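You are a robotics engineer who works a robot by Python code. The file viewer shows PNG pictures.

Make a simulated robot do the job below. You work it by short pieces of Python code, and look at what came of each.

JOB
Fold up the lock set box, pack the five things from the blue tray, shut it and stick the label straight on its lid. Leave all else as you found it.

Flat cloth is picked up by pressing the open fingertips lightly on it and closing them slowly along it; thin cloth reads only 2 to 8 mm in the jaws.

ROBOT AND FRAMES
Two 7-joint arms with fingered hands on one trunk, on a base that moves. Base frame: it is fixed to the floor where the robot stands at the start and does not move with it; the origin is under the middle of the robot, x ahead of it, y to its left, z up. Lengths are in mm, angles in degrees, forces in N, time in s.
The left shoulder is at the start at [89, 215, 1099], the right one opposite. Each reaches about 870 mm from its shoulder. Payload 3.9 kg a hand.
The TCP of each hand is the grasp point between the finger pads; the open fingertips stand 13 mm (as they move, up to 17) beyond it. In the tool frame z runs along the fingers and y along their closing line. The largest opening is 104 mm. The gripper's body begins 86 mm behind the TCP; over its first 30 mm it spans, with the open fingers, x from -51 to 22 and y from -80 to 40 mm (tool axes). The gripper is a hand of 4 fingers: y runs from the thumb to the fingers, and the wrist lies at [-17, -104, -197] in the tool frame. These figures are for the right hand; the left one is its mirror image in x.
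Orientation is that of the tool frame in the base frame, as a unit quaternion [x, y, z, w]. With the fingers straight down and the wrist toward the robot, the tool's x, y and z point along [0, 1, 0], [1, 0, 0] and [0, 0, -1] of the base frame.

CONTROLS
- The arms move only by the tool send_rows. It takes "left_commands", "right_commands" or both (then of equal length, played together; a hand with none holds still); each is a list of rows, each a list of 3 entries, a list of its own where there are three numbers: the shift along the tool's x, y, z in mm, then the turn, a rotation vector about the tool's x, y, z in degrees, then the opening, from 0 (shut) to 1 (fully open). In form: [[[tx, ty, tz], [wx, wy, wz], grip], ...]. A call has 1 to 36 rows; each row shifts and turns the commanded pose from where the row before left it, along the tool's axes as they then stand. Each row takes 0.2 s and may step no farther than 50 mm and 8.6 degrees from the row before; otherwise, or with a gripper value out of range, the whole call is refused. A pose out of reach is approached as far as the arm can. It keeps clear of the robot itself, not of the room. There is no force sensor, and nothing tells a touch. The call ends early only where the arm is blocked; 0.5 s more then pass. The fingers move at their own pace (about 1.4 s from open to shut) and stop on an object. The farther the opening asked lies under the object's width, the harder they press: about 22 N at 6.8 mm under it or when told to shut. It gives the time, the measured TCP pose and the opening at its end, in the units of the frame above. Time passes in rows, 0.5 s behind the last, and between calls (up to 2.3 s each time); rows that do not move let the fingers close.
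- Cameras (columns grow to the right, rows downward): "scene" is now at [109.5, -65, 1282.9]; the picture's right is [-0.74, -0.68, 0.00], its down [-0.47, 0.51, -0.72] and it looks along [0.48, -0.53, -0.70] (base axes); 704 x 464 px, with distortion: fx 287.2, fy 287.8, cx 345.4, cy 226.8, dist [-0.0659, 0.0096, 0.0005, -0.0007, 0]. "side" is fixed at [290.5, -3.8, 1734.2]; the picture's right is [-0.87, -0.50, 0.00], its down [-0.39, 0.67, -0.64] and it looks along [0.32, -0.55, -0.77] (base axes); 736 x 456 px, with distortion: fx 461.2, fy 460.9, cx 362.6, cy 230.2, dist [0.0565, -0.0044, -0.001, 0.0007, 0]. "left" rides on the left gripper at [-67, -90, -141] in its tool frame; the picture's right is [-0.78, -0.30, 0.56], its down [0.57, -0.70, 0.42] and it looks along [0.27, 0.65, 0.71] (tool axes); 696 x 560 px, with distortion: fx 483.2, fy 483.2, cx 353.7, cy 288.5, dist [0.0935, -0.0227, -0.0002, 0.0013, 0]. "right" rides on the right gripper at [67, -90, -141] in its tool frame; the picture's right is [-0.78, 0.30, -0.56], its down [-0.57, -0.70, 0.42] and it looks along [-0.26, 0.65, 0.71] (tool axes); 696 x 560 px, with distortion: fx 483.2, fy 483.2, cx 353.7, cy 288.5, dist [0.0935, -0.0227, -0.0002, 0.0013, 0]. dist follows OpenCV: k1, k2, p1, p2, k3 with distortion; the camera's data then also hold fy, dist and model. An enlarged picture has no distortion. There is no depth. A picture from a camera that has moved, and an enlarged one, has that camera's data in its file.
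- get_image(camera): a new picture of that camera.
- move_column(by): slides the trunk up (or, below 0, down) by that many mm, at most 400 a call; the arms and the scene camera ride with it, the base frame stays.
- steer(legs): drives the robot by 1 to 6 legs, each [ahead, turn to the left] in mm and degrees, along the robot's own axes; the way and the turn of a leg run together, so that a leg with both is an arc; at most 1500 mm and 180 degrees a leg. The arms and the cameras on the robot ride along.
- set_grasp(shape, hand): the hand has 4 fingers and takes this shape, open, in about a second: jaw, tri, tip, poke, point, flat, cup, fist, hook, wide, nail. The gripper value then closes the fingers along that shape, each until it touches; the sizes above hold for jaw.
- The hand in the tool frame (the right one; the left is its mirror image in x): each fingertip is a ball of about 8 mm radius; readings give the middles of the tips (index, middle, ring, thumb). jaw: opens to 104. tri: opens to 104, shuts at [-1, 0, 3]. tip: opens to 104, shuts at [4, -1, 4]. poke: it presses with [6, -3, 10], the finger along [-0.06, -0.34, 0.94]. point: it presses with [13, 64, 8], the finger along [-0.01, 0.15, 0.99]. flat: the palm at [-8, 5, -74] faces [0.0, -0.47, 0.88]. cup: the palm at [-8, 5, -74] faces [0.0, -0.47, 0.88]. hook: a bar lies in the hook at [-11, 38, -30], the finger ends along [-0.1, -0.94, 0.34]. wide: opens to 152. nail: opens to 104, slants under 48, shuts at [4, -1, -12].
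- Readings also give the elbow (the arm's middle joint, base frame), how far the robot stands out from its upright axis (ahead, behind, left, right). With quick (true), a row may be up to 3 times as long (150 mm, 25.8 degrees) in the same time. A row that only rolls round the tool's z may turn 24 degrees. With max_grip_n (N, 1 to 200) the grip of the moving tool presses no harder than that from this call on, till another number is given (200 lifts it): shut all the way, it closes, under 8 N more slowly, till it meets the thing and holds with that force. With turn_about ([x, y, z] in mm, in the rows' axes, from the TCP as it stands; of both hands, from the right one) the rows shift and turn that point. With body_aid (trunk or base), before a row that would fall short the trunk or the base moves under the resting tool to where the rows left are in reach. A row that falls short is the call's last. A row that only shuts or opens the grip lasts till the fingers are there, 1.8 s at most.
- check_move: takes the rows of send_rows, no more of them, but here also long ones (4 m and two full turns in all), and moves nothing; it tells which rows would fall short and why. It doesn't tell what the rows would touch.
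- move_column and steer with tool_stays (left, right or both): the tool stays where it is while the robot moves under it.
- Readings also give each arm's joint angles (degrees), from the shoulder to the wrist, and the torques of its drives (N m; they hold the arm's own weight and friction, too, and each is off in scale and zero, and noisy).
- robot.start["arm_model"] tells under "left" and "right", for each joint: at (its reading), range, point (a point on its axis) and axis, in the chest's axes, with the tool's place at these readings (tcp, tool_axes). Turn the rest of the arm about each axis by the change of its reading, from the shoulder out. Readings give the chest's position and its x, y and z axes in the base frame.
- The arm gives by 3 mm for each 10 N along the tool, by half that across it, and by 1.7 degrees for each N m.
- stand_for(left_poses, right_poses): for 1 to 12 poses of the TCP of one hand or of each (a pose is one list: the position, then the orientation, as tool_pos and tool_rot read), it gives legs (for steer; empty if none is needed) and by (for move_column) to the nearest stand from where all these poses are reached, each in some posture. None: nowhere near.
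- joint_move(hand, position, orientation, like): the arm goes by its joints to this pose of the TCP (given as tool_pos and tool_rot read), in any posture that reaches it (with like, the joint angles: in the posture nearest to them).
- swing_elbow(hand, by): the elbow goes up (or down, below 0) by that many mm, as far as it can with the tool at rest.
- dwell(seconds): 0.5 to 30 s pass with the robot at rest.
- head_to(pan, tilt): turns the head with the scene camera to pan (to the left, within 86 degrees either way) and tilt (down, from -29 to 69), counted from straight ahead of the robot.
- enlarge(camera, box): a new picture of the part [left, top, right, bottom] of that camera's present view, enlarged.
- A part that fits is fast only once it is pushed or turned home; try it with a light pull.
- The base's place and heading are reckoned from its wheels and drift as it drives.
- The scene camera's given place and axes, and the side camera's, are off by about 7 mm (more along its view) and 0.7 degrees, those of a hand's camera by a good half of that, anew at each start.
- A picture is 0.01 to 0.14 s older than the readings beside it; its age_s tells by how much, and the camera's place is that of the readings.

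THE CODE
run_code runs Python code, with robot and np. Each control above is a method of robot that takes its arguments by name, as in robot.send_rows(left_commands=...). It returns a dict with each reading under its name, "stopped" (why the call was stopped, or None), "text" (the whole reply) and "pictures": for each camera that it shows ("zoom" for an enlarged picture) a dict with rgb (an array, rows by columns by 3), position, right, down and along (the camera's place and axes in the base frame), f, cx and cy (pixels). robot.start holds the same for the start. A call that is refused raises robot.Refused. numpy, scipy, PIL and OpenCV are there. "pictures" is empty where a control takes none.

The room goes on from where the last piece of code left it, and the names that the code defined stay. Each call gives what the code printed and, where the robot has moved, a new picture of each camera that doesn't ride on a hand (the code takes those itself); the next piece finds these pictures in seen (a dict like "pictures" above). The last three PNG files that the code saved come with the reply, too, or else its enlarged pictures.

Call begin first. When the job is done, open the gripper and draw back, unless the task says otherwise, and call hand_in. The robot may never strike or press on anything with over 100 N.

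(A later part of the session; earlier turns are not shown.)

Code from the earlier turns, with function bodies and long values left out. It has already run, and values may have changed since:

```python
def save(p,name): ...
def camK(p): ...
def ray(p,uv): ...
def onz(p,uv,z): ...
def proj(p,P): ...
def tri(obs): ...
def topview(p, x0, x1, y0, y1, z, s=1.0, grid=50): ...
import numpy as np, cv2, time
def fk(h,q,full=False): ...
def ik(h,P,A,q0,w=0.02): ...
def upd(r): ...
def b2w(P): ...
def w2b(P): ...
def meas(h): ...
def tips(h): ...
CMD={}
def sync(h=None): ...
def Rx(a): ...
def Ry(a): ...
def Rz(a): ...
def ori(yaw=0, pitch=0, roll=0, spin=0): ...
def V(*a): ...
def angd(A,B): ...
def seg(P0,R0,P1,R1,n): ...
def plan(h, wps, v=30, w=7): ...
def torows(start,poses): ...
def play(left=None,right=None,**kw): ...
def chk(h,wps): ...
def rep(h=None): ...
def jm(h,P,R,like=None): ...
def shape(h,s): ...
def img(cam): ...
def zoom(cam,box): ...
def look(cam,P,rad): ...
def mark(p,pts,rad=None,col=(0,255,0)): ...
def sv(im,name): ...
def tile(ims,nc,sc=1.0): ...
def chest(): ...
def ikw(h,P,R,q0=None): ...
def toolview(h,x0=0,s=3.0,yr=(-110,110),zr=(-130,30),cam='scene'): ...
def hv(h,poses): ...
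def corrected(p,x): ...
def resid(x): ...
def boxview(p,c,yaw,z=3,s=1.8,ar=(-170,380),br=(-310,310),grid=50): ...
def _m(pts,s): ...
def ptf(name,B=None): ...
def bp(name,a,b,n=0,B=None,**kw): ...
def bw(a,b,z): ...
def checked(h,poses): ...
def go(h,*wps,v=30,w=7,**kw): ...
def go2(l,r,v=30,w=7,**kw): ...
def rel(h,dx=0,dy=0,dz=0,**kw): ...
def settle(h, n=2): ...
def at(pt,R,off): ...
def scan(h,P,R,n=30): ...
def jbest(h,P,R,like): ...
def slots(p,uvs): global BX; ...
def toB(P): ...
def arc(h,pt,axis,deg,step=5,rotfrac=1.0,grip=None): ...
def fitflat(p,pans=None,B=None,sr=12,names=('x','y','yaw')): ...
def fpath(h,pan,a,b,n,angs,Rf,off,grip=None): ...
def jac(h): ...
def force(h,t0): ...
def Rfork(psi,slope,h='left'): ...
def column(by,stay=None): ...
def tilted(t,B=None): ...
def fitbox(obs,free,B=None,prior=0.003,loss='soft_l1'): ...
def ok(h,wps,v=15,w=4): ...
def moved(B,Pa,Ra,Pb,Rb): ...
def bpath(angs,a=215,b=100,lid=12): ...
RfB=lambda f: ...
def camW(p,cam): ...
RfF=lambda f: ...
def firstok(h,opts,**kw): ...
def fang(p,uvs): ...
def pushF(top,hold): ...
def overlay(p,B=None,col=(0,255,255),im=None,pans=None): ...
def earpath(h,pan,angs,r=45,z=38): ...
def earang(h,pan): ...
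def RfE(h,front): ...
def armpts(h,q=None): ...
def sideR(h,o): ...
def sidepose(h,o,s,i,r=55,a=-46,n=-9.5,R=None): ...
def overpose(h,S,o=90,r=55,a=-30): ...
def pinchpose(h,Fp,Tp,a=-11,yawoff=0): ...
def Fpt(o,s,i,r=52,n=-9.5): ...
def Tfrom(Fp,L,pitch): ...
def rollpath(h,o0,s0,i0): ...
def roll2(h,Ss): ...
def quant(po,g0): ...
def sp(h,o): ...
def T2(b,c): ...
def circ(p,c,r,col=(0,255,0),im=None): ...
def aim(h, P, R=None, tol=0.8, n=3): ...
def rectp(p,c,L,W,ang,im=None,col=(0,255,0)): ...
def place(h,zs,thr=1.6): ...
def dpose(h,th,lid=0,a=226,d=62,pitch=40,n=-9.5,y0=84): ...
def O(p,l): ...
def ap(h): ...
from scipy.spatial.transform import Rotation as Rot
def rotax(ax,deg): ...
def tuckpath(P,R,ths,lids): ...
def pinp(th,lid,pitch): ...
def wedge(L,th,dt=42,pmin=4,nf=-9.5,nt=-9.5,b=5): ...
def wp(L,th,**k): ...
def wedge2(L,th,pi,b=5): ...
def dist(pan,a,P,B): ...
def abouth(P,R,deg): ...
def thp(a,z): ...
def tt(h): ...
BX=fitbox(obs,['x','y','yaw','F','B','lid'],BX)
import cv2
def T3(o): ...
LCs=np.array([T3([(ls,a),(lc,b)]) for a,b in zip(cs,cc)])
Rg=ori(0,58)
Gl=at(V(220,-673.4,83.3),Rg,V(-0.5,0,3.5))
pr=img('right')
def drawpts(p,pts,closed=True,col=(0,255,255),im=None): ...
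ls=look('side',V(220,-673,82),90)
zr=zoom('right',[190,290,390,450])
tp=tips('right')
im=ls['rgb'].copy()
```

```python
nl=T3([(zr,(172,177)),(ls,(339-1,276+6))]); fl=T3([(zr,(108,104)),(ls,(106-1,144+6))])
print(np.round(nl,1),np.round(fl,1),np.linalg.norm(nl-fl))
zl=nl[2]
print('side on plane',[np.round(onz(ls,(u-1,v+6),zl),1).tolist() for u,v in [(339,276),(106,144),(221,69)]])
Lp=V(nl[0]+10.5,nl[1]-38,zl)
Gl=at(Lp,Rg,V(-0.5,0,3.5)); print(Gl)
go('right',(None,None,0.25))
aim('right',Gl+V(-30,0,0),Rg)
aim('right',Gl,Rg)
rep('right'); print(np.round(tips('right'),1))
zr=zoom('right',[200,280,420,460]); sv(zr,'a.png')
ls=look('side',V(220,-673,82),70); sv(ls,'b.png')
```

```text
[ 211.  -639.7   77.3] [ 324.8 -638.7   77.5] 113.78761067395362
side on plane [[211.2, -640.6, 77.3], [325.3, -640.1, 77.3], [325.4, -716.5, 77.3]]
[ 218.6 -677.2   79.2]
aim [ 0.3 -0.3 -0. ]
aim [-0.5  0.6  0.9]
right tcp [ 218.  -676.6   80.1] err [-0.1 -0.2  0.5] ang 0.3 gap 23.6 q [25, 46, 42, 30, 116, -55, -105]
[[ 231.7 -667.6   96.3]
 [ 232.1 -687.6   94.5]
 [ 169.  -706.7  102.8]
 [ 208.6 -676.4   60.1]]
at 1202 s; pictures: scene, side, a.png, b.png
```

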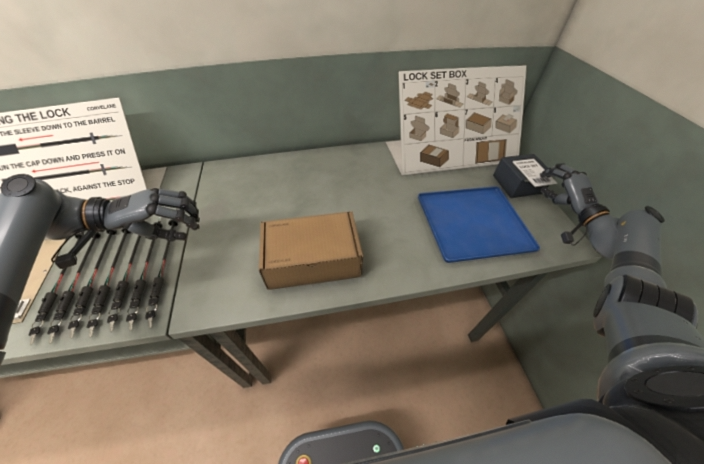

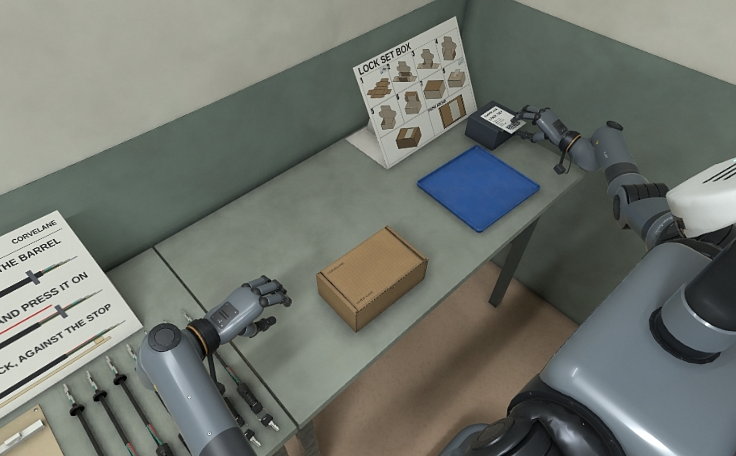

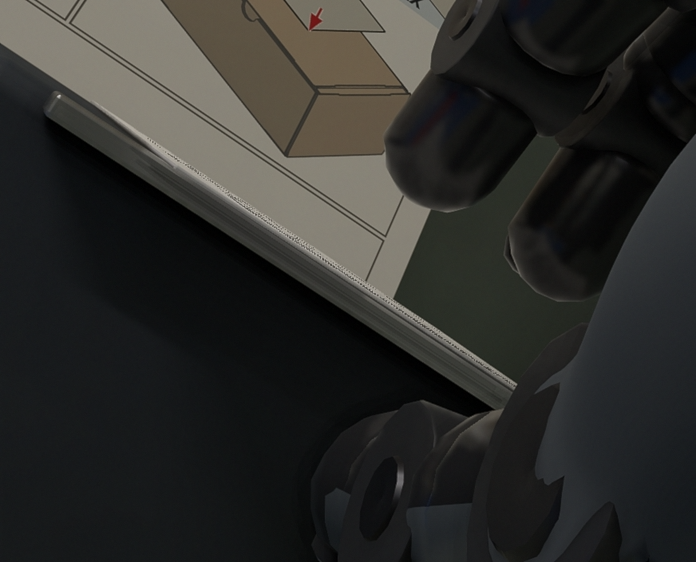

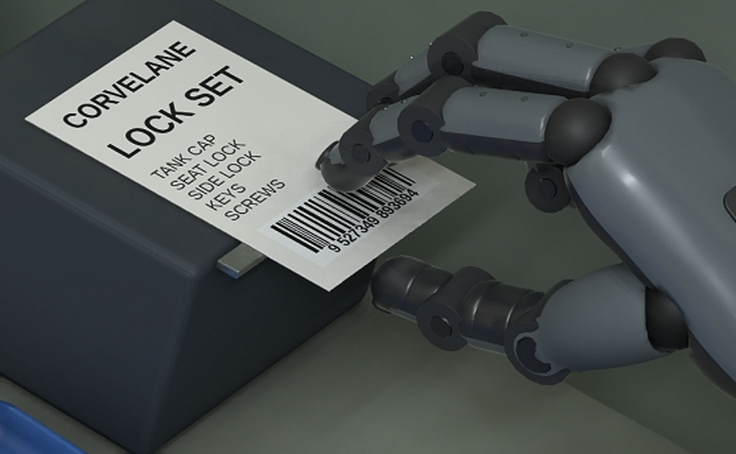

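```python
rel('right',4.5,0,-0.5,v=3)
go('right',(None,None,0.1),max_grip_n=8)
print(np.round(tips('right'),1))
go('right',(None,None,0.0),max_grip_n=8)
rep('right'); print(np.round(tips('right'),1))
zr=zoom('right',[200,280,420,460]); sv(zr,'a.png')
ls=look('side',V(240,-673,82),80); sv(ls,'b.png')
```

```text
[[ 230.7 -669.3   85.6]
 [ 230.8 -688.1   86.6]
 [ 171.7 -707.6  102.6]
 [ 218.6 -677.3   70.5]]
right tcp [ 222.9 -675.1   80.9] err [0.3 1.3 1.8] ang 0.4 gap 0.5 q [29, 48, 42, 23, 116, -57, -108]
[[ 229.3 -667.6   85.1]
 [ 230.5 -686.    85.7]
 [ 171.5 -704.4  106.2]
 [ 220.9 -675.4   71.5]]
at 1205 s; pictures: scene, side, a.png, b.png
```

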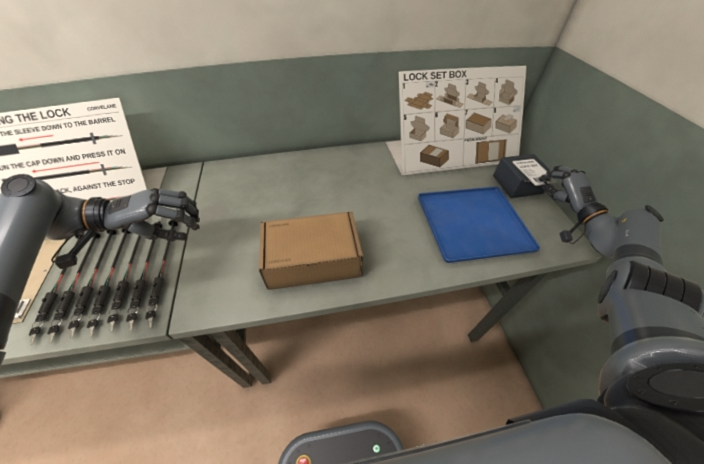

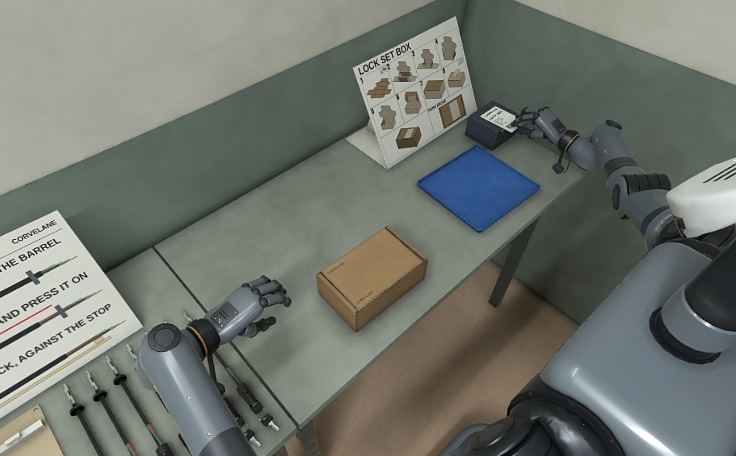

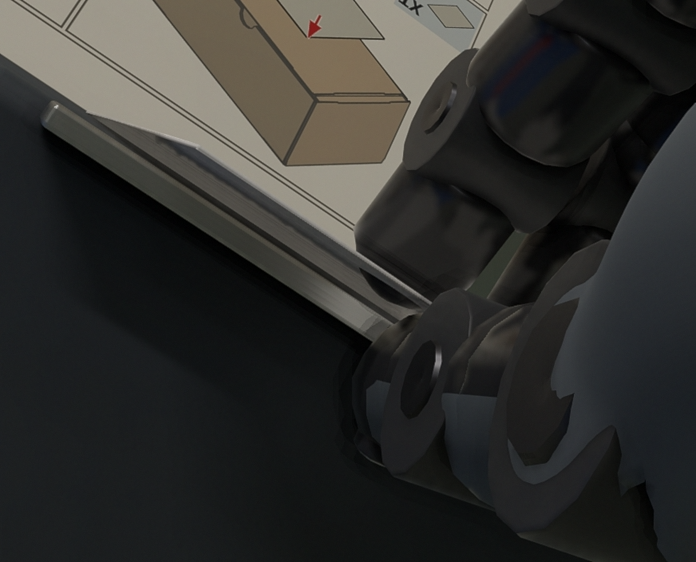

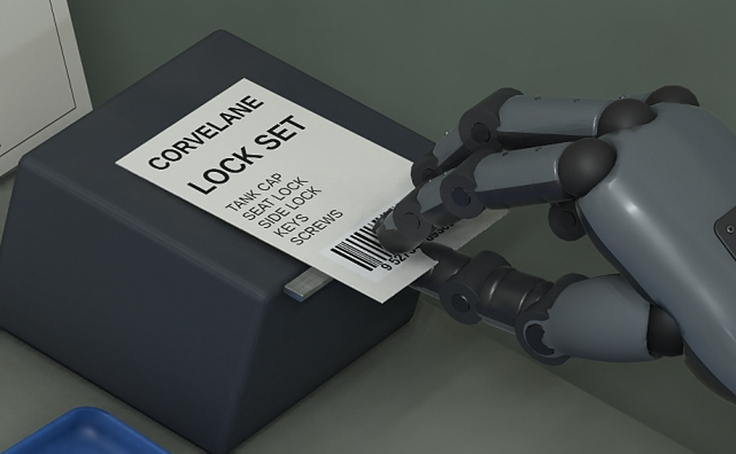

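```python
rel('right',-3,0,8,v=2)
rep('right')
ls=look('side',V(240,-673,90),80); sv(ls,'a.png')
rel('right',-8,0,14,v=3)
rep('right'); print(np.round(tips('right'),1))
ls=look('side',V(240,-673,90),80); sv(ls,'b.png')
sv(zoom('right',[170,260,430,480]),'c.png')
```

```text
right tcp [ 220.  -675.6   86.1] err [ 0.4  0.8 -1. ] ang 0.2 gap 0.2 q [23, 46, 39, 34, 119, -53, -103]
right tcp [ 210.3 -677.8  101. ] err [-1.3 -1.4 -0.1] ang 0.3 gap 0.0 q [17, 46, 36, 44, 122, -49, -98]
[[ 216.8 -670.3  105.1]
 [ 216.7 -689.3  105.8]
 [ 154.3 -707.2  130.3]
 [ 208.6 -677.7   94.3]]
at 1208 s; pictures: scene, side, a.png, b.png, c.png
```

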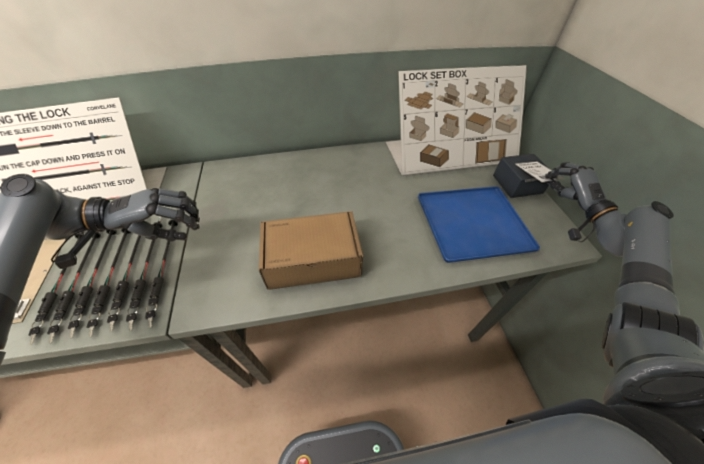

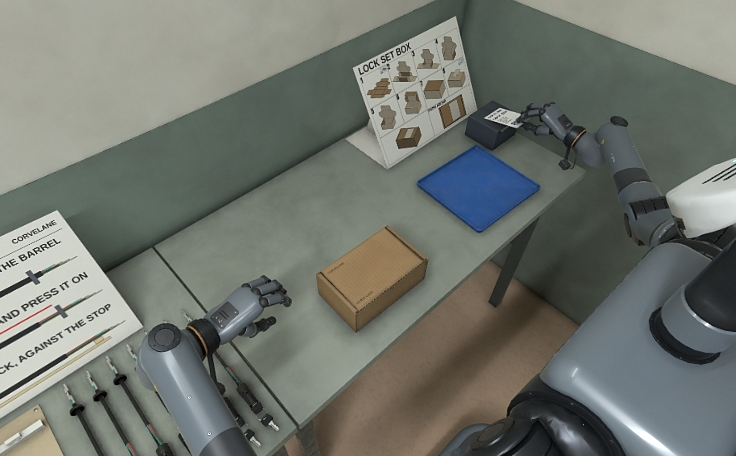

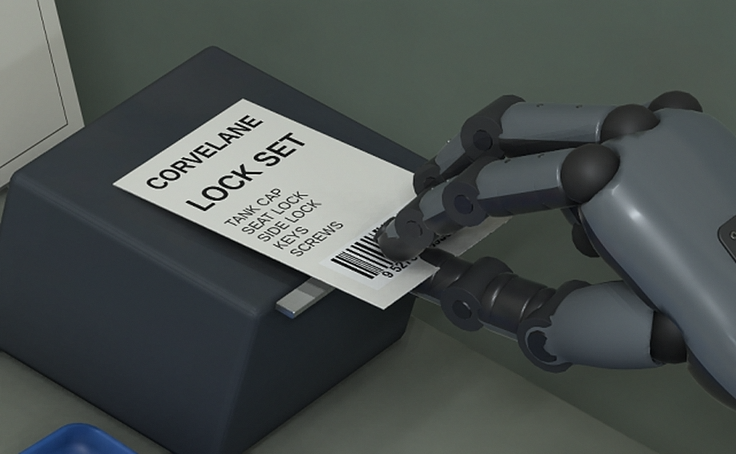

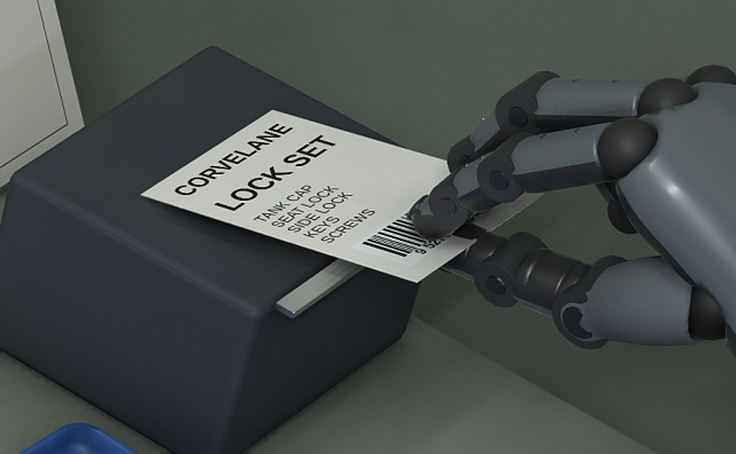

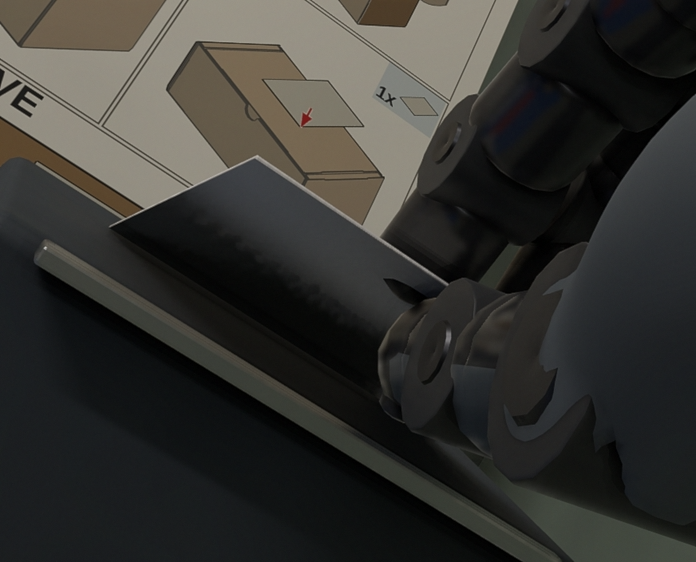

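```python
rel('right',-15,0,35,v=5)
rel('right',-25,0,55,v=10)
rep('right'); print(np.round(tips('right'),1))
ls=look('side',meas('right')[0]+V(30,0,-20),100); sv(ls,'b.png')
pr=img('right'); sv(pr,'a.png')
```

```text
right tcp [ 171.4 -675.8  191.1] err [-0.2  0.6  0. ] ang 0.3 gap 1.3 q [-1, 50, 35, 72, 123, -37, -77]
[[ 177.3 -667.9  193.8]
 [ 177.5 -687.1  194.6]
 [ 115.6 -705.6  221.7]
 [ 169.6 -675.7  184.4]]
at 1211 s; pictures: scene, side, b.png, a.png
```

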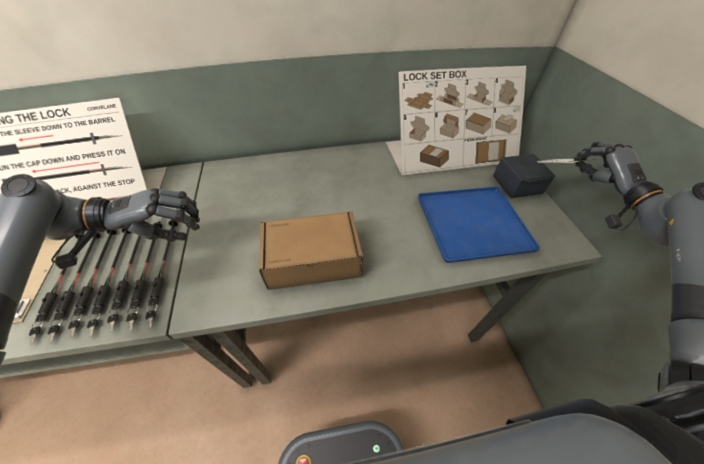

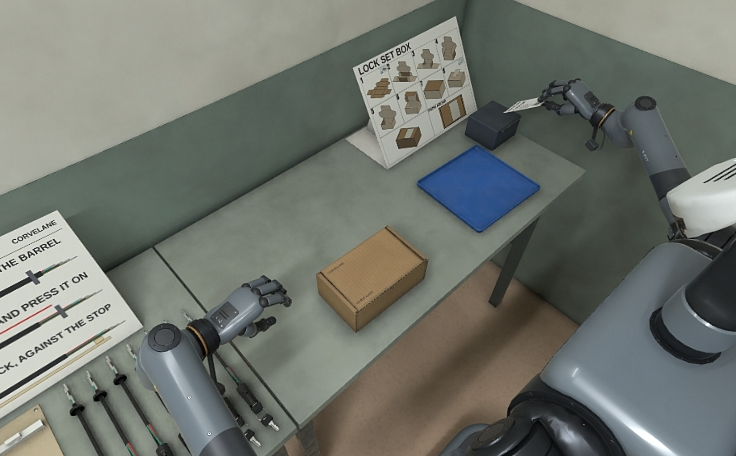

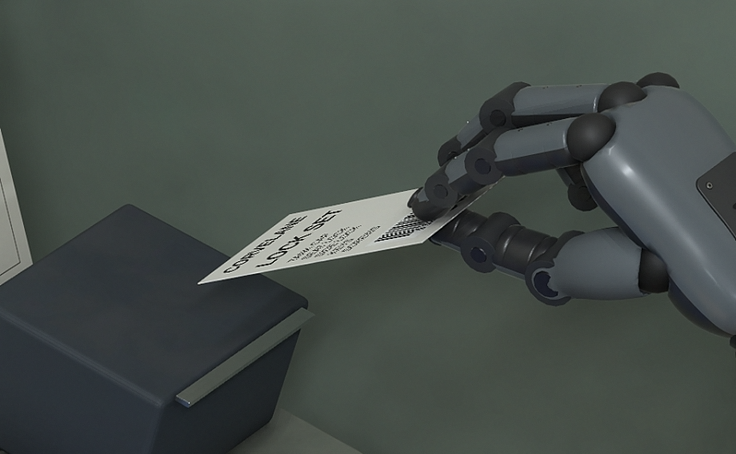

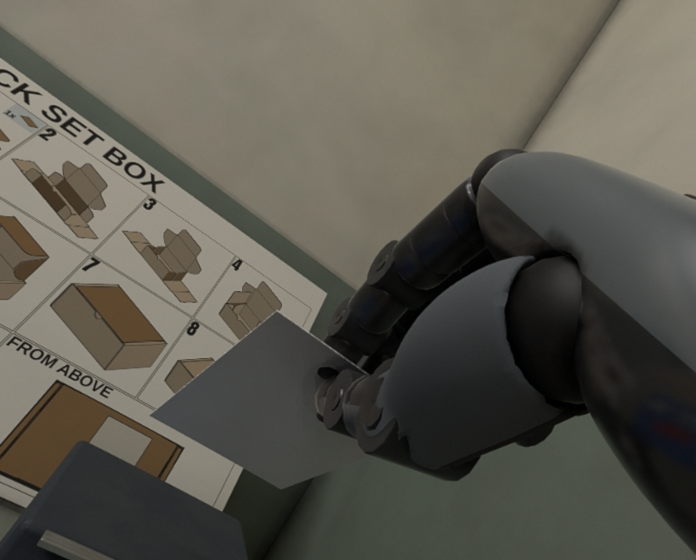

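```python
BX.update(x=136,F=89.5,B=90,lid=91)
Rp=ori(-1,66)
Pp=bw(-40,-20,165)
for opt in ([(V(160,-450,210),ori(5,58),None),(V(140,-220,200),ori(5,60),None),(Pp,Rp,None),(Pp+V(0,0,-55),Rp,None),(Pp+V(-40,0,-55),Rp,None)],
            [(V(170,-450,210),ori(25,58),None),(V(170,-220,200),ori(25,60),None),(Pp+V(30,0,0),ori(10,62),None),(Pp,Rp,None),(Pp+V(0,0,-55),Rp,None),(Pp+V(-40,0,-55),Rp,None)]):
    print(ok('right',opt,v=25,w=5))
```

```text
True
True
at 1211 s; pictures: scene, side
```

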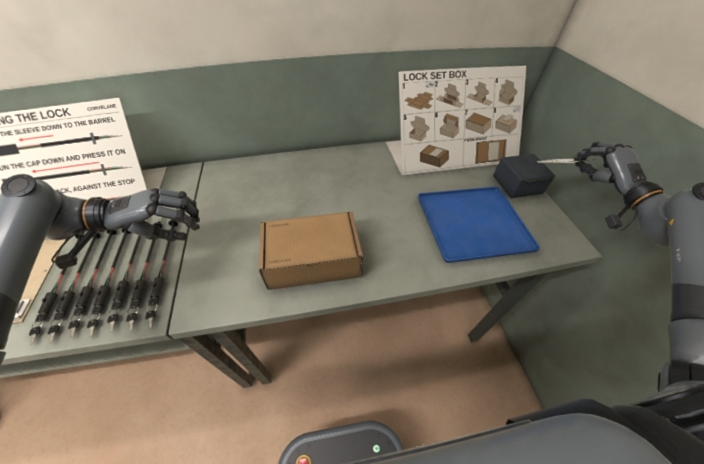

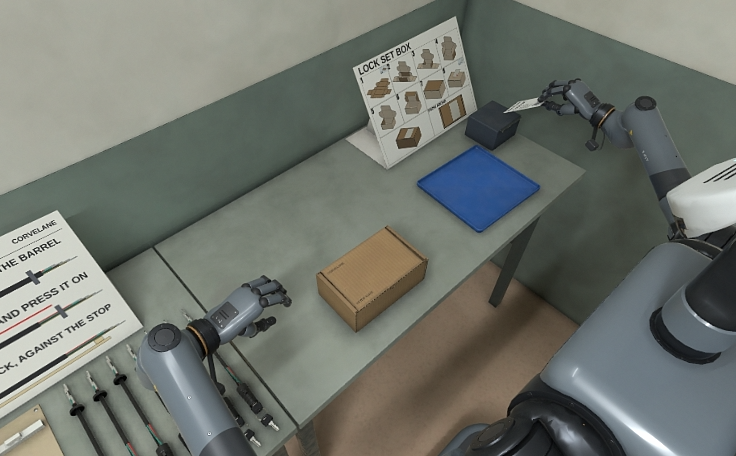

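```python
z1=look('side',bw(0,0,70),125); z2=look('scene',bw(0,0,70),125); z3=zoom('left',[380,190,660,420])
sv(z1,'a.png'); sv(z2,'b.png'); sv(z3,'c.png')
```

```text
at 1211 s; pictures: a.png, b.png, c.png
```

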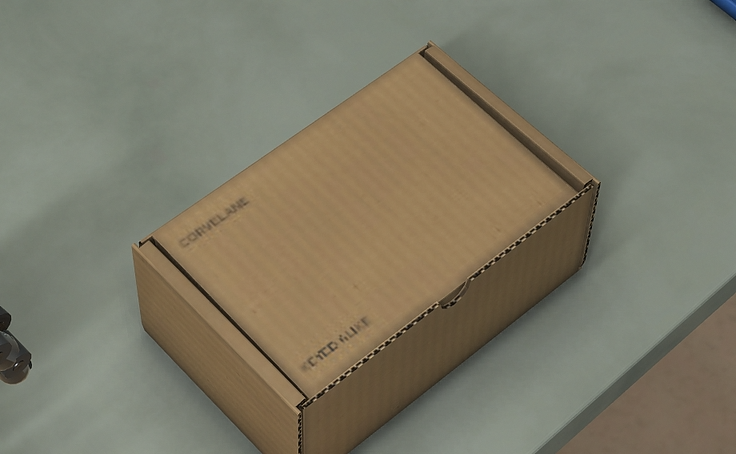

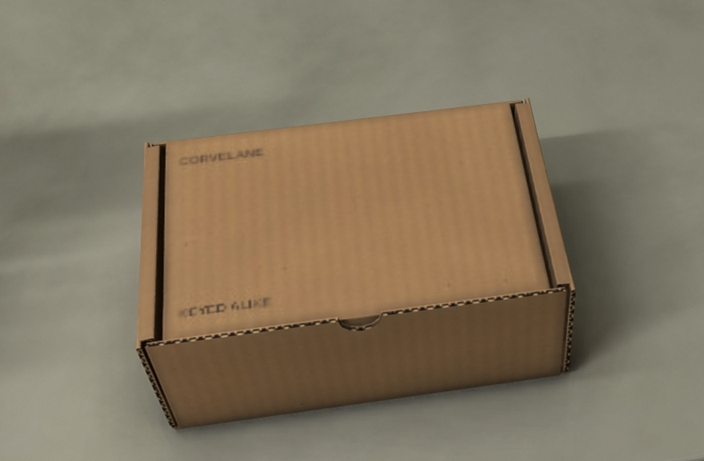

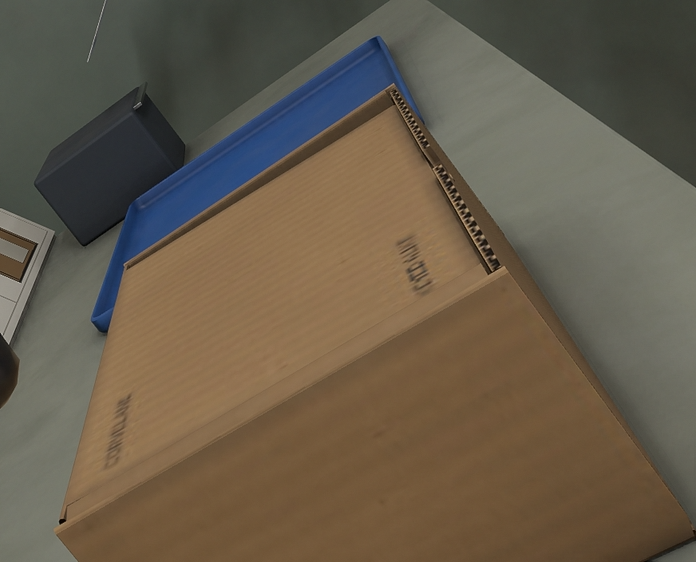

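```python
k1=[(133,245),(431,42),(600,182),(300,413)]; k2=[(145,143),(529,98),(575,287),(137,348)]; k3=[(55,530),(124,263),(394,84),(505,267)]
RIM=np.array([T3([(z1,a),(z2,b),(z3,c)]) for a,b,c in zip(k1,k2,k3)])
print(np.round(RIM,1)); cen=RIM.mean(0)
dv=(RIM[0]-RIM[1]+RIM[3]-RIM[2])/2; da=(RIM[0]-RIM[3]+RIM[1]-RIM[2])/2
print(cen,np.linalg.norm(dv),np.linalg.norm(da),np.degrees(np.arctan2(-dv[0],dv[1])),np.degrees(np.arctan2(da[1],da[0])))
for p,k in ((z1,k1),(z2,k2),(z3,k3)): print(np.round([onz(p,u,cen[2]) for u in k],1).tolist())
BX.update(x=round(cen[0],1),y=round(cen[1],1),yaw=round(np.degrees(np.arctan2(-dv[0],dv[1])),1))
Rp=ori(BX['yaw'],66); Pp=bw(-40,-20,165)
go('right',(V(160,-450,210),ori(5,58),None),(V(140,-220,200),ori(5,60),None),(Pp,Rp,None),v=22,w=4)
rep('right'); ap('right')
pr=img('right'); sv(pr,'a.png')
z1=look('side',bw(0,0,100),140); z2=look('scene',bw(0,0,100),140)
sv(z1,'b.png'); sv(z2,'c.png')
```

```text
[[ 205.2  100.5   85.4]
 [ 200.8 -119.5   85.7]
 [  65.3 -117.1   85.8]
 [  69.   102.9   85.8]]
[135.1  -8.3  85.7] 220.0268985258918 135.86561791950683 -1.0559790593622187 -1.0189996790872593
[[204.7, 99.7, 85.7], [199.6, -119.8, 85.7], [64.3, -117.5, 85.7], [68.6, 101.8, 85.7]]
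[[205.8, 101.2, 85.7], [202.0, -119.4, 85.7], [67.3, -117.0, 85.7], [69.9, 103.7, 85.7]]
[[204.1, 103.0, 85.7], [200.7, -118.3, 85.7], [64.9, -114.3, 85.7], [69.0, 104.2, 85.7]]
right tcp [ 93.6 -25.6 165.6] err [-1.2  1.9  0.6] ang 0.2 gap 0.5 q [0, 27, -51, 132, 104, 59, -105]
right {'w6': [-129.0, -41.0, 150.0], 'w5': [-142.0, -57.0, 208.0], 'elbow': [-315.0, -340.0, 123.0], 'cam': [-71.0, 42.0, 140.0]}
at 1218 s; pictures: scene, side, a.png, b.png, c.png
```

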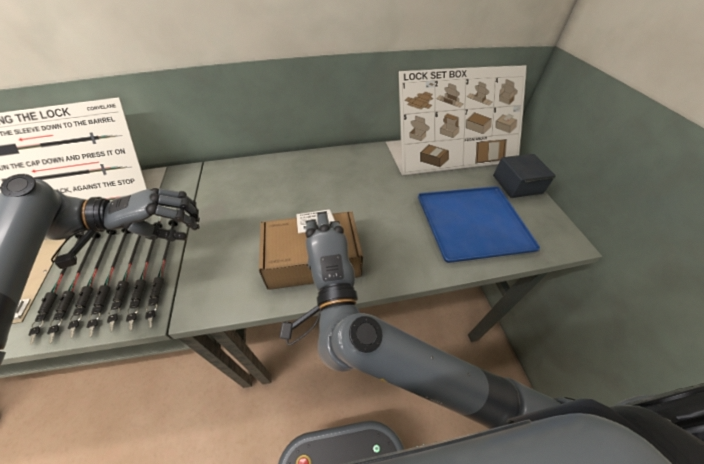

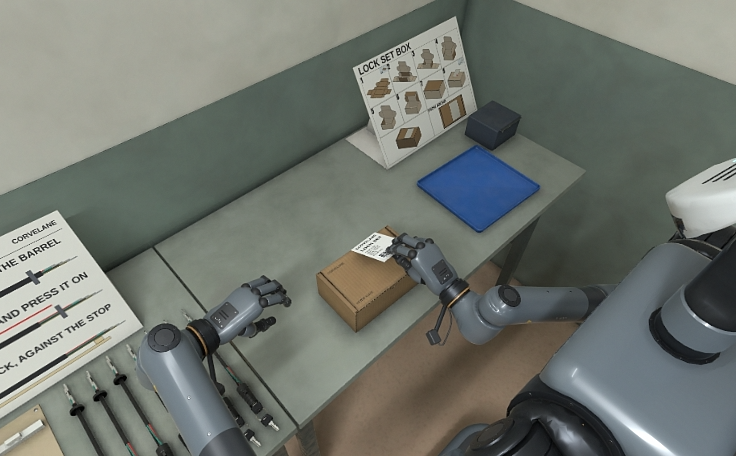

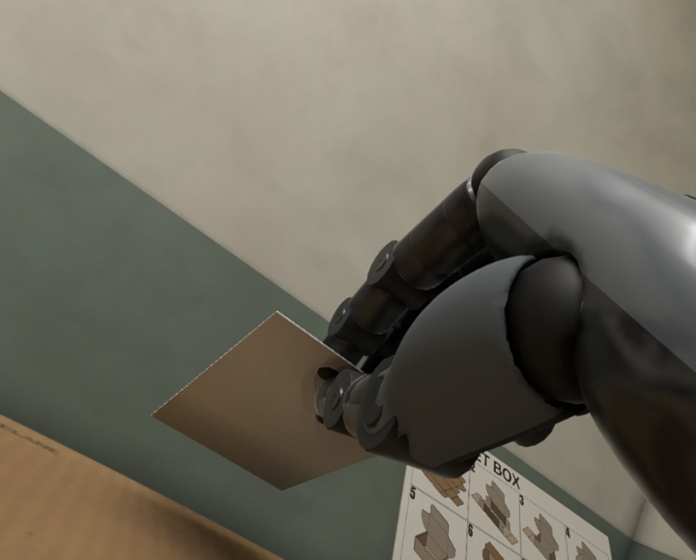

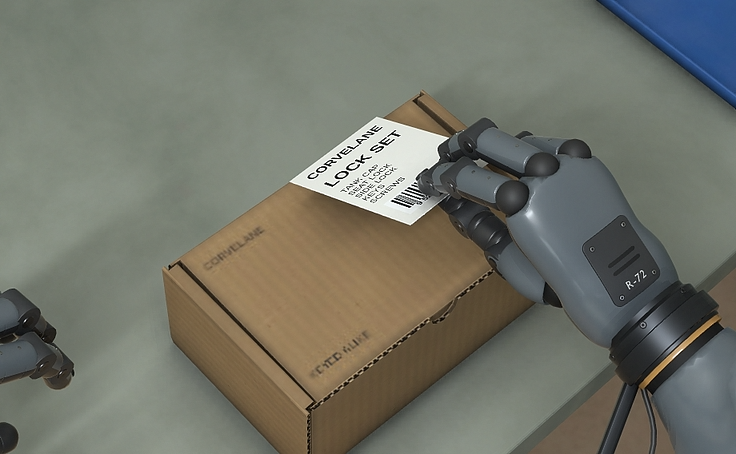

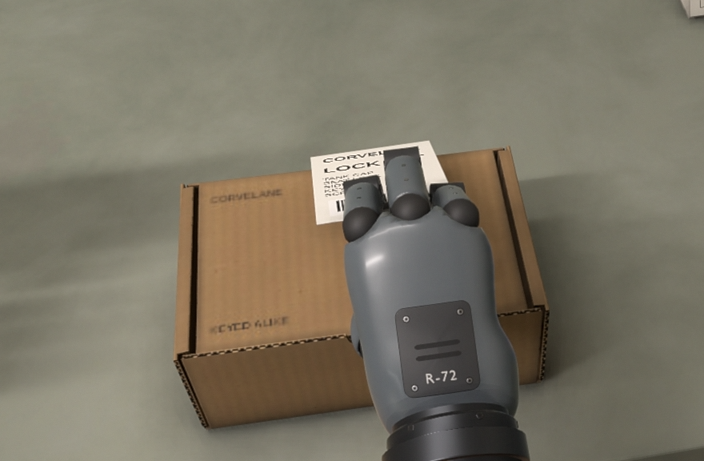

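```python
from scipy.optimize import least_squares
LW,LL=76.0,114.5
LM={'fl':V(LL/2,LW/2,0),'fr':V(LL/2,-LW/2,0),'nl':V(-LL/2,LW/2,0),'nr':V(-LL/2,-LW/2,0)}
def fitlab(obs,c0,r0=(0,24,0),wts=None):
    def f(x):
        Rm=Rot.from_euler('ZYX',x[3:],degrees=True).as_matrix()
        return np.concatenate([(np.ravel(proj(p,x[:3]+Rm@LM[k]))-np.array(uv))*np.linalg.norm(x[:3]-p['position'])/p['f'] for p,uv,k in obs])
    s=least_squares(f,np.r_[c0,r0])
    print('label',np.round(s.x,1),'res mm',np.round(np.linalg.norm(s.fun.reshape(-1,2),axis=1),1))
    return s.x[:3],Rot.from_euler('ZYX',s.x[3:],degrees=True).as_matrix()
o1=[(z1,(289,182),'fl'),(z1,(378,116),'fr'),(z1,(410,225),'nl')]
o2=[(z2,(310,157),'fl'),(z2,(430,141),'fr'),(z2,(316,224),'nl')]
o3=[(pr,(151,415),'fl'),(pr,(282,490),'fr'),(pr,(277,311),'nl')]
c0=meas('right')[0]+V(40,0,-20)
for o in (o1+o2,o3,o1+o2+o3): Lc,LR=fitlab(o,c0)
print([np.round(T3([(a[0],a[1]),(b[0],b[1]),(c[0],c[1])]),1) for a,b,c in zip(o1,o2,o3)])
Pm,Rm=meas('right')[:2]
LcT=Rm.T@(Lc-Pm); LRT=Rm.T@LR
print(np.round(LcT,1)); print(np.round(LRT,3))
print({k:np.round(toB(Lc+LR@v),1).tolist() for k,v in LM.items()})
```

```text
label [134.8 -26.  145.    1.3  28.5   0.3] res mm [0.9 0.6 0.5 0.6 0.5 0.6]
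label [132.  -26.2 142.2   1.8  28.1   0.5] res mm [0. 0. 0.]
label [136.2 -26.7 142.8   1.5  28.6   0.5] res mm [0.5 1.2 0.7 1.5 0.6 1.  0.7 0.9 0.8]
[array([186. ,  13.2, 115.6]), array([187.4, -64.1, 115. ]), array([ 84.9,  10. , 170.6])]
[-0.3 -3.3 48.2]
[[ 0.   1.   0. ]
 [-0.1 -0.   1. ]
 [ 1.  -0.   0.1]]
{'fl': [50.1, 21.8, 115.7], 'fr': [53.2, -54.1, 115.2], 'nl': [-50.4, 17.3, 170.5], 'nr': [-47.2, -58.7, 169.9]}
at 1218 s; pictures: none, as the robot has not moved
```

```python
ZL=85.5
def labpose(inc,dz,da=0,db=0,dyaw=0):
    LRw=Rz(BX['yaw']+dyaw)@Rot.from_euler('Y',inc,degrees=True).as_matrix()
    E=bw(57.0+da,-20.3+db,ZL+dz)
    c=E-LRw@V(LL/2,0,0)
    R=LRw@LRT.T; return c-R@LcT,R
P,R=labpose(22,10)
print(np.round(P,1),np.round(R,2))
go('right',(P+V(0,0,8),R,None),v=8,w=3)
aim('right',P,R)
rep('right'); print(np.round([toB(t) for t in tips('right')],1))
z1=look('side',bw(20,-20,95),100); z2=look('scene',bw(20,-20,95),100); z3=zoom('left',[380,170,640,400])
sv(z1,'a.png'); sv(z2,'b.png'); sv(z3,'c.png')
```

```text
[ 93.8 -25.6 134.7] [[ 0.1  0.3  0.9]
 [ 1.  -0.  -0.1]
 [-0.   0.9 -0.3]]
aim [ 0.6 -0.5 -0.9]
right tcp [ 94.4 -26.1 133.8] err [-0.5 -0.2 -0.8] ang 0.3 gap 0.2 q [1, 25, -57, 122, 88, 63, -92]
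[[ -34.9  -11.7  136.9]
 [ -36.7  -30.5  137.5]
 [-103.   -46.2  149.3]
 [ -41.1  -18.4  125.8]]
at 1220 s; pictures: scene, side, a.png, b.png, c.png
```

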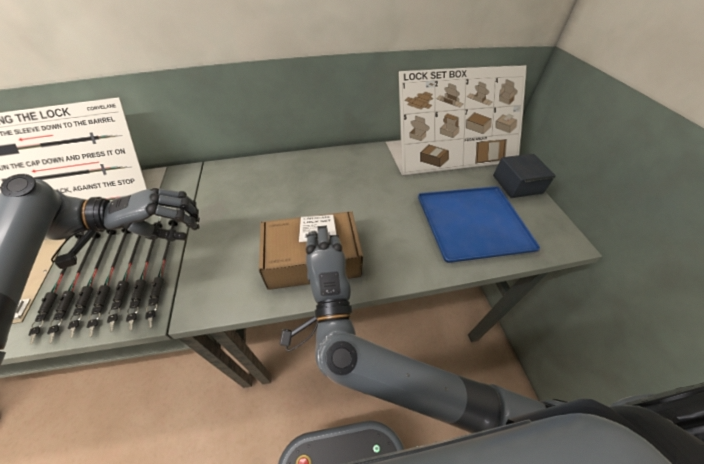

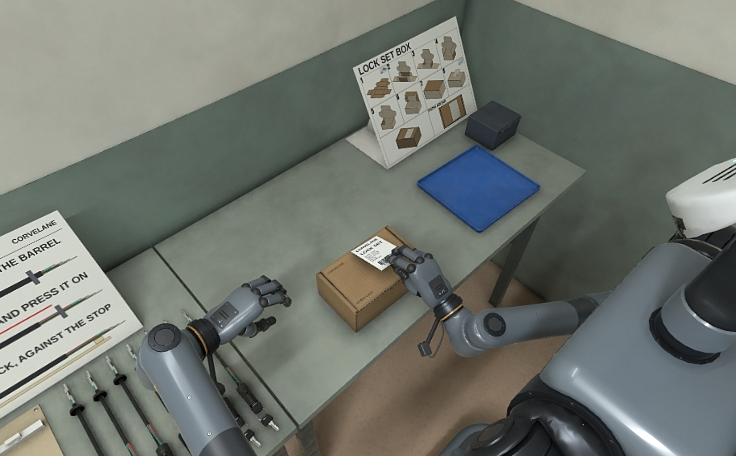

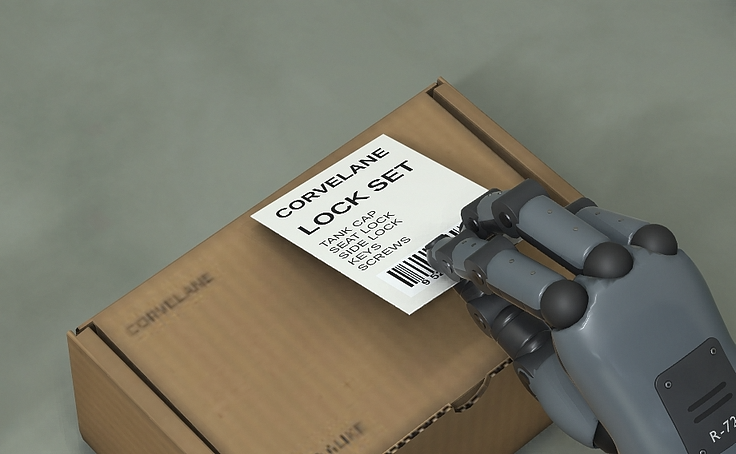

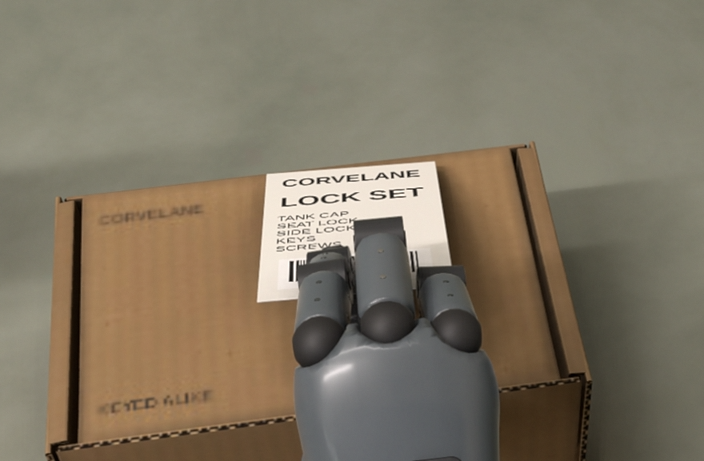

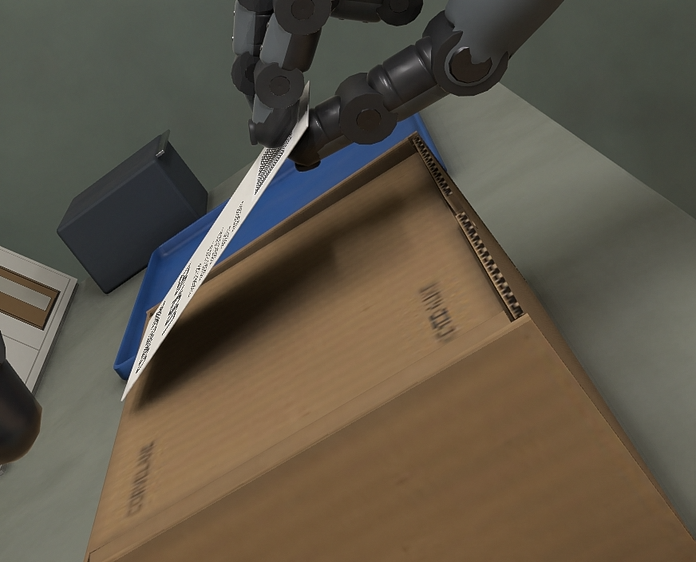

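```python
o1=[(z1,(250,215),'fl'),(z1,(384,134),'fr'),(z1,(410,314),'nl')]
o2=[(z2,(266,174),'fl'),(z2,(435,162),'fr'),(z2,(257,302),'nl')]
o3=[(z3,(122,401),'fl'),(z3,(308,120),'nl'),(z3,(310,81),'nr')]
for o in (o1+o2,o1+o2+o3): 
    Lc,LR=fitlab(o,c0)
    print({k:np.round(toB(Lc+LR@v),1).tolist() for k,v in LM.items()})
print([np.round(toB(T3([(a[0],a[1]),(b[0],b[1])])),1) for a,b in zip(o1,o2)])
print('rim',[np.round(toB(T3([(z1,a),(z2,b)])),1) for a,b in [((68,334),(56,198)),((441,77),(535,142))]])
print('lid back corners',[np.round(toB(T3([(z1,a),(z2,b)])),1) for a,b in [((92,321),(83,198)),((426,92),(510,148))]])
```

```text
label [137.3 -28.7 118.6  -3.8  22.2   0.8] res mm [0.2 0.2 0.2 0.2 0.1 0.3]
{'fl': [57.5, 15.1, 97.4], 'fr': [53.5, -60.8, 96.5], 'nl': [-48.4, 20.1, 140.7], 'nr': [-52.4, -55.7, 139.8]}
label [139.2 -29.4 115.4  -3.7  22.2   0.7] res mm [0.8 1.4 0.9 1.1 0.6 1.2 1.5 0.8 1.1]
{'fl': [59.4, 14.6, 94.1], 'fr': [55.6, -61.3, 93.3], 'nl': [-46.5, 19.4, 137.4], 'nr': [-50.3, -56.5, 136.6]}
[array([57.5, 15.3, 97.3]), array([ 53.2, -60.8,  96.8]), array([-48.2,  20.1, 140.5])]
rim [array([ 66.1, 110.6,  87.8]), array([  66.3, -109.4,   88. ])]
lid back corners [array([64.8, 98.6, 87.3]), array([ 63.5, -97.1,  89. ])]
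at 1220 s; pictures: none, as the robot has not moved
```

```python
pr2=img('right')
Pm,Rm=meas('right')[:2]
print(np.round(Rm,3)); print(np.round(CMD['right'][1],3))
im=drawpts(pr2,[Pm+Rm@(LcT+LRT@LM[k]) for k in ('fl','fr','nr','nl')])
sv(im,'a.png')
print(BX['yaw'])
```

```text
[[ 0.1  0.3  1. ]
 [ 1.  -0.  -0.1]
 [-0.   1.  -0.3]]
[[ 0.1  0.3  1. ]
 [ 1.  -0.  -0.1]
 [-0.   1.  -0.3]]
-1.1
at 1220 s; pictures: a.png
```

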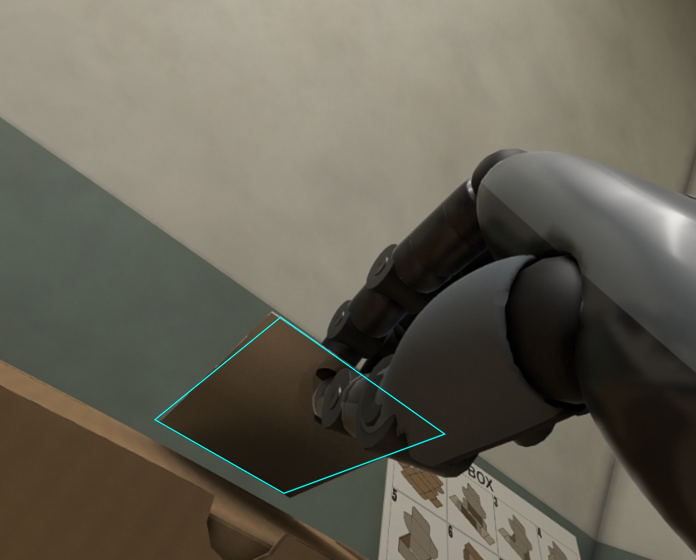

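```python
Lc,LR=fitlab(o1+o2,c0)
Lc=Lc+V(0.3,0.3,-2.2)   # rim reads 2.2 mm high in this camera pair
LcT=Rm.T@(Lc-Pm); LRT=Rm.T@LR
upd(robot.dwell(seconds=2))
pr3=img('right')
P,R=labpose(22,7)
go('right',(P,R,None),v=3,w=1)
rep('right')
pr4=img('right')
cr=lambda p:p['rgb'][290:520,130:400]
sv(np.hstack([cr(pr2),cr(pr3),cr(pr4)]),'c.png')
z1=look('side',bw(20,-20,95),100); z2=look('scene',bw(20,-20,95),100)
sv(z1,'a.png'); sv(z2,'b.png')
```

```text
label [137.3 -28.7 118.6  -3.8  22.2   0.8] res mm [0.2 0.2 0.2 0.2 0.1 0.3]
right tcp [ 95.7 -28.5 132.7] err [ 0.3 -0.1  1.5] ang 0.2 gap 0.2 q [1, 28, -56, 123, 89, 61, -90]
at 1224 s; pictures: scene, side, c.png, a.png, b.png
```

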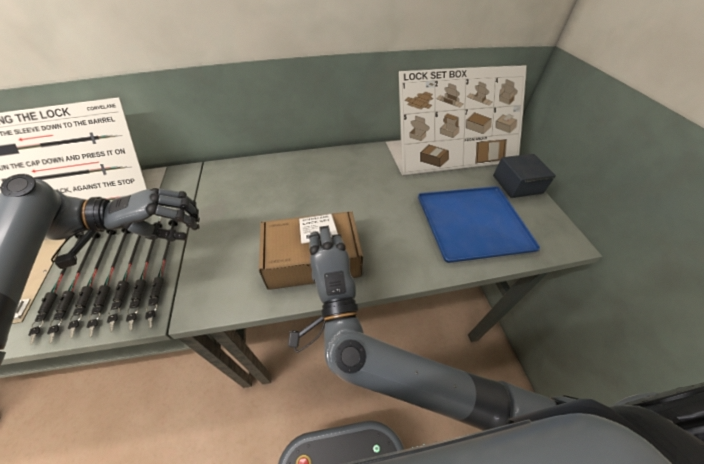

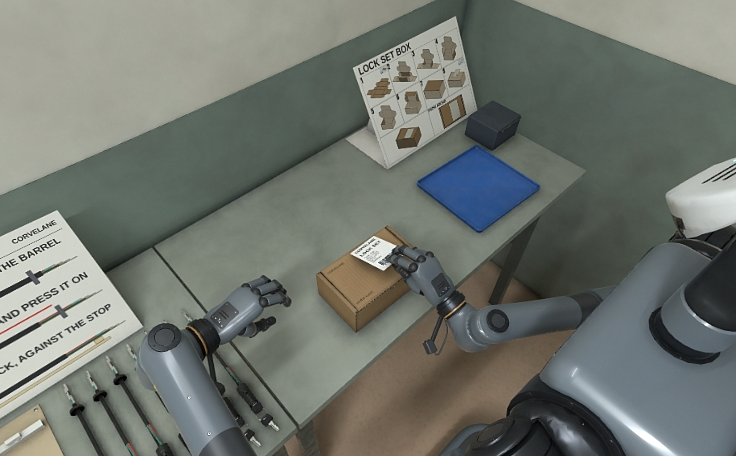

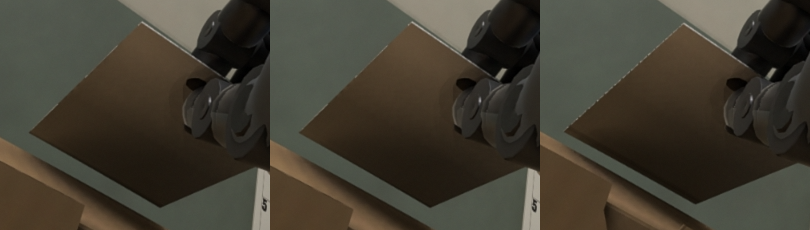

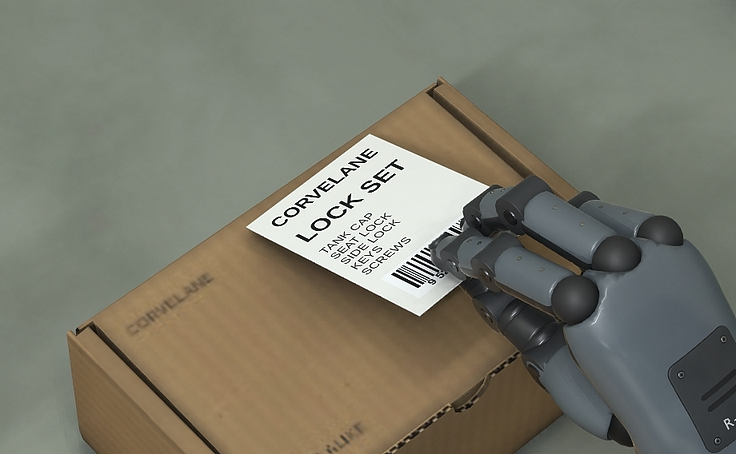

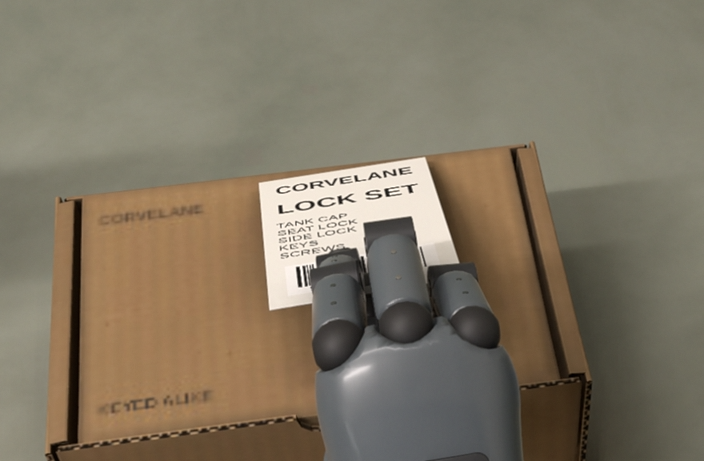

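```python
o1=[(z1,(246,227),'fl'),(z1,(371,133),'fr'),(z1,(419,316),'nl')]
o2=[(z2,(259,182),'fl'),(z2,(425,156),'fr'),(z2,(269,310),'nl')]
def labrep(obs):
    Lc,LR=fitlab(obs,c0)
    cs={k:toB(Lc+LR@v)+V(0.9,-0.6,-2.2) for k,v in LM.items()}
    E=(cs['fl']+cs['fr'])/2; d=cs['fl']-cs['fr']; ax=(cs['fl']+cs['fr']-cs['nl']-cs['nr'])
    print({k:np.round(v,1).tolist() for k,v in cs.items()},'E',np.round(E,1),'edge yaw',round(np.degrees(np.arctan2(-d[0],d[1])),2),'axis yaw',round(np.degrees(np.arctan2(ax[1],ax[0])),2))
    return E,np.degrees(np.arctan2(-d[0],d[1])),np.degrees(np.arctan2(ax[1],ax[0]))
E,ye,ya=labrep(o1+o2)
```

```text
label [139.1 -29.  116.1   0.3  22.2  -1.4] res mm [0.3 0.5 0.2 0.2 0.2 0.3]
{'fl': [57.0, 18.1, 91.5], 'fr': [59.6, -57.8, 93.2], 'nl': [-49.0, 15.5, 134.7], 'nr': [-46.4, -60.5, 136.4]} E [ 58.3 -19.9  92.3] edge yaw 1.94 axis yaw 1.42
at 1224 s; pictures: none, as the robot has not moved
```

```python
def nudge(yaw=0,roll=0,inc=0,d=V(0,0,0),piv=None,v=2,w=0.7):
    P,R=CMD['right'][0].copy(),CMD['right'][1].copy()
    piv=bw(57,-20.3,90) if piv is None else piv
    Rb=Rz(BX['yaw'])
    A=Rb@Rot.from_euler('ZYX',[yaw,inc,roll],degrees=True).as_matrix()@Rb.T
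    go('right',(piv+A@(P-piv)+Rb@d,A@R,None),v=v,w=w)
def shots():
    global z1,z2
    z1=look('side',bw(20,-20,95),100); z2=look('scene',bw(20,-20,95),100)
def corner(p,uv,win=14):
    # refine a bright label corner by fitting its two edges is overkill; use subpixel corner
    g=cv2.cvtColor(p['rgb'],cv2.COLOR_RGB2GRAY)
    c=np.float32([[uv]]); cv2.cornerSubPix(g,c,(6,6),(-1,-1),(3,40,0.01)); return tuple(c[0,0])
nudge(yaw=-1.0,roll=0.4,d=V(-1,-0.3,-3))
rep('right'); shots(); sv(z1,'a.png'); sv(z2,'b.png')
sv(zoom('left',[380,170,640,400]),'c.png')
```

```text
right tcp [ 94.2 -26.8 129.1] err [-0.2  0.6  0.9] ang 0.2 gap 0.2 q [1, 27, -57, 122, 88, 62, -90]
at 1224 s; pictures: scene, side, a.png, b.png, c.png
```

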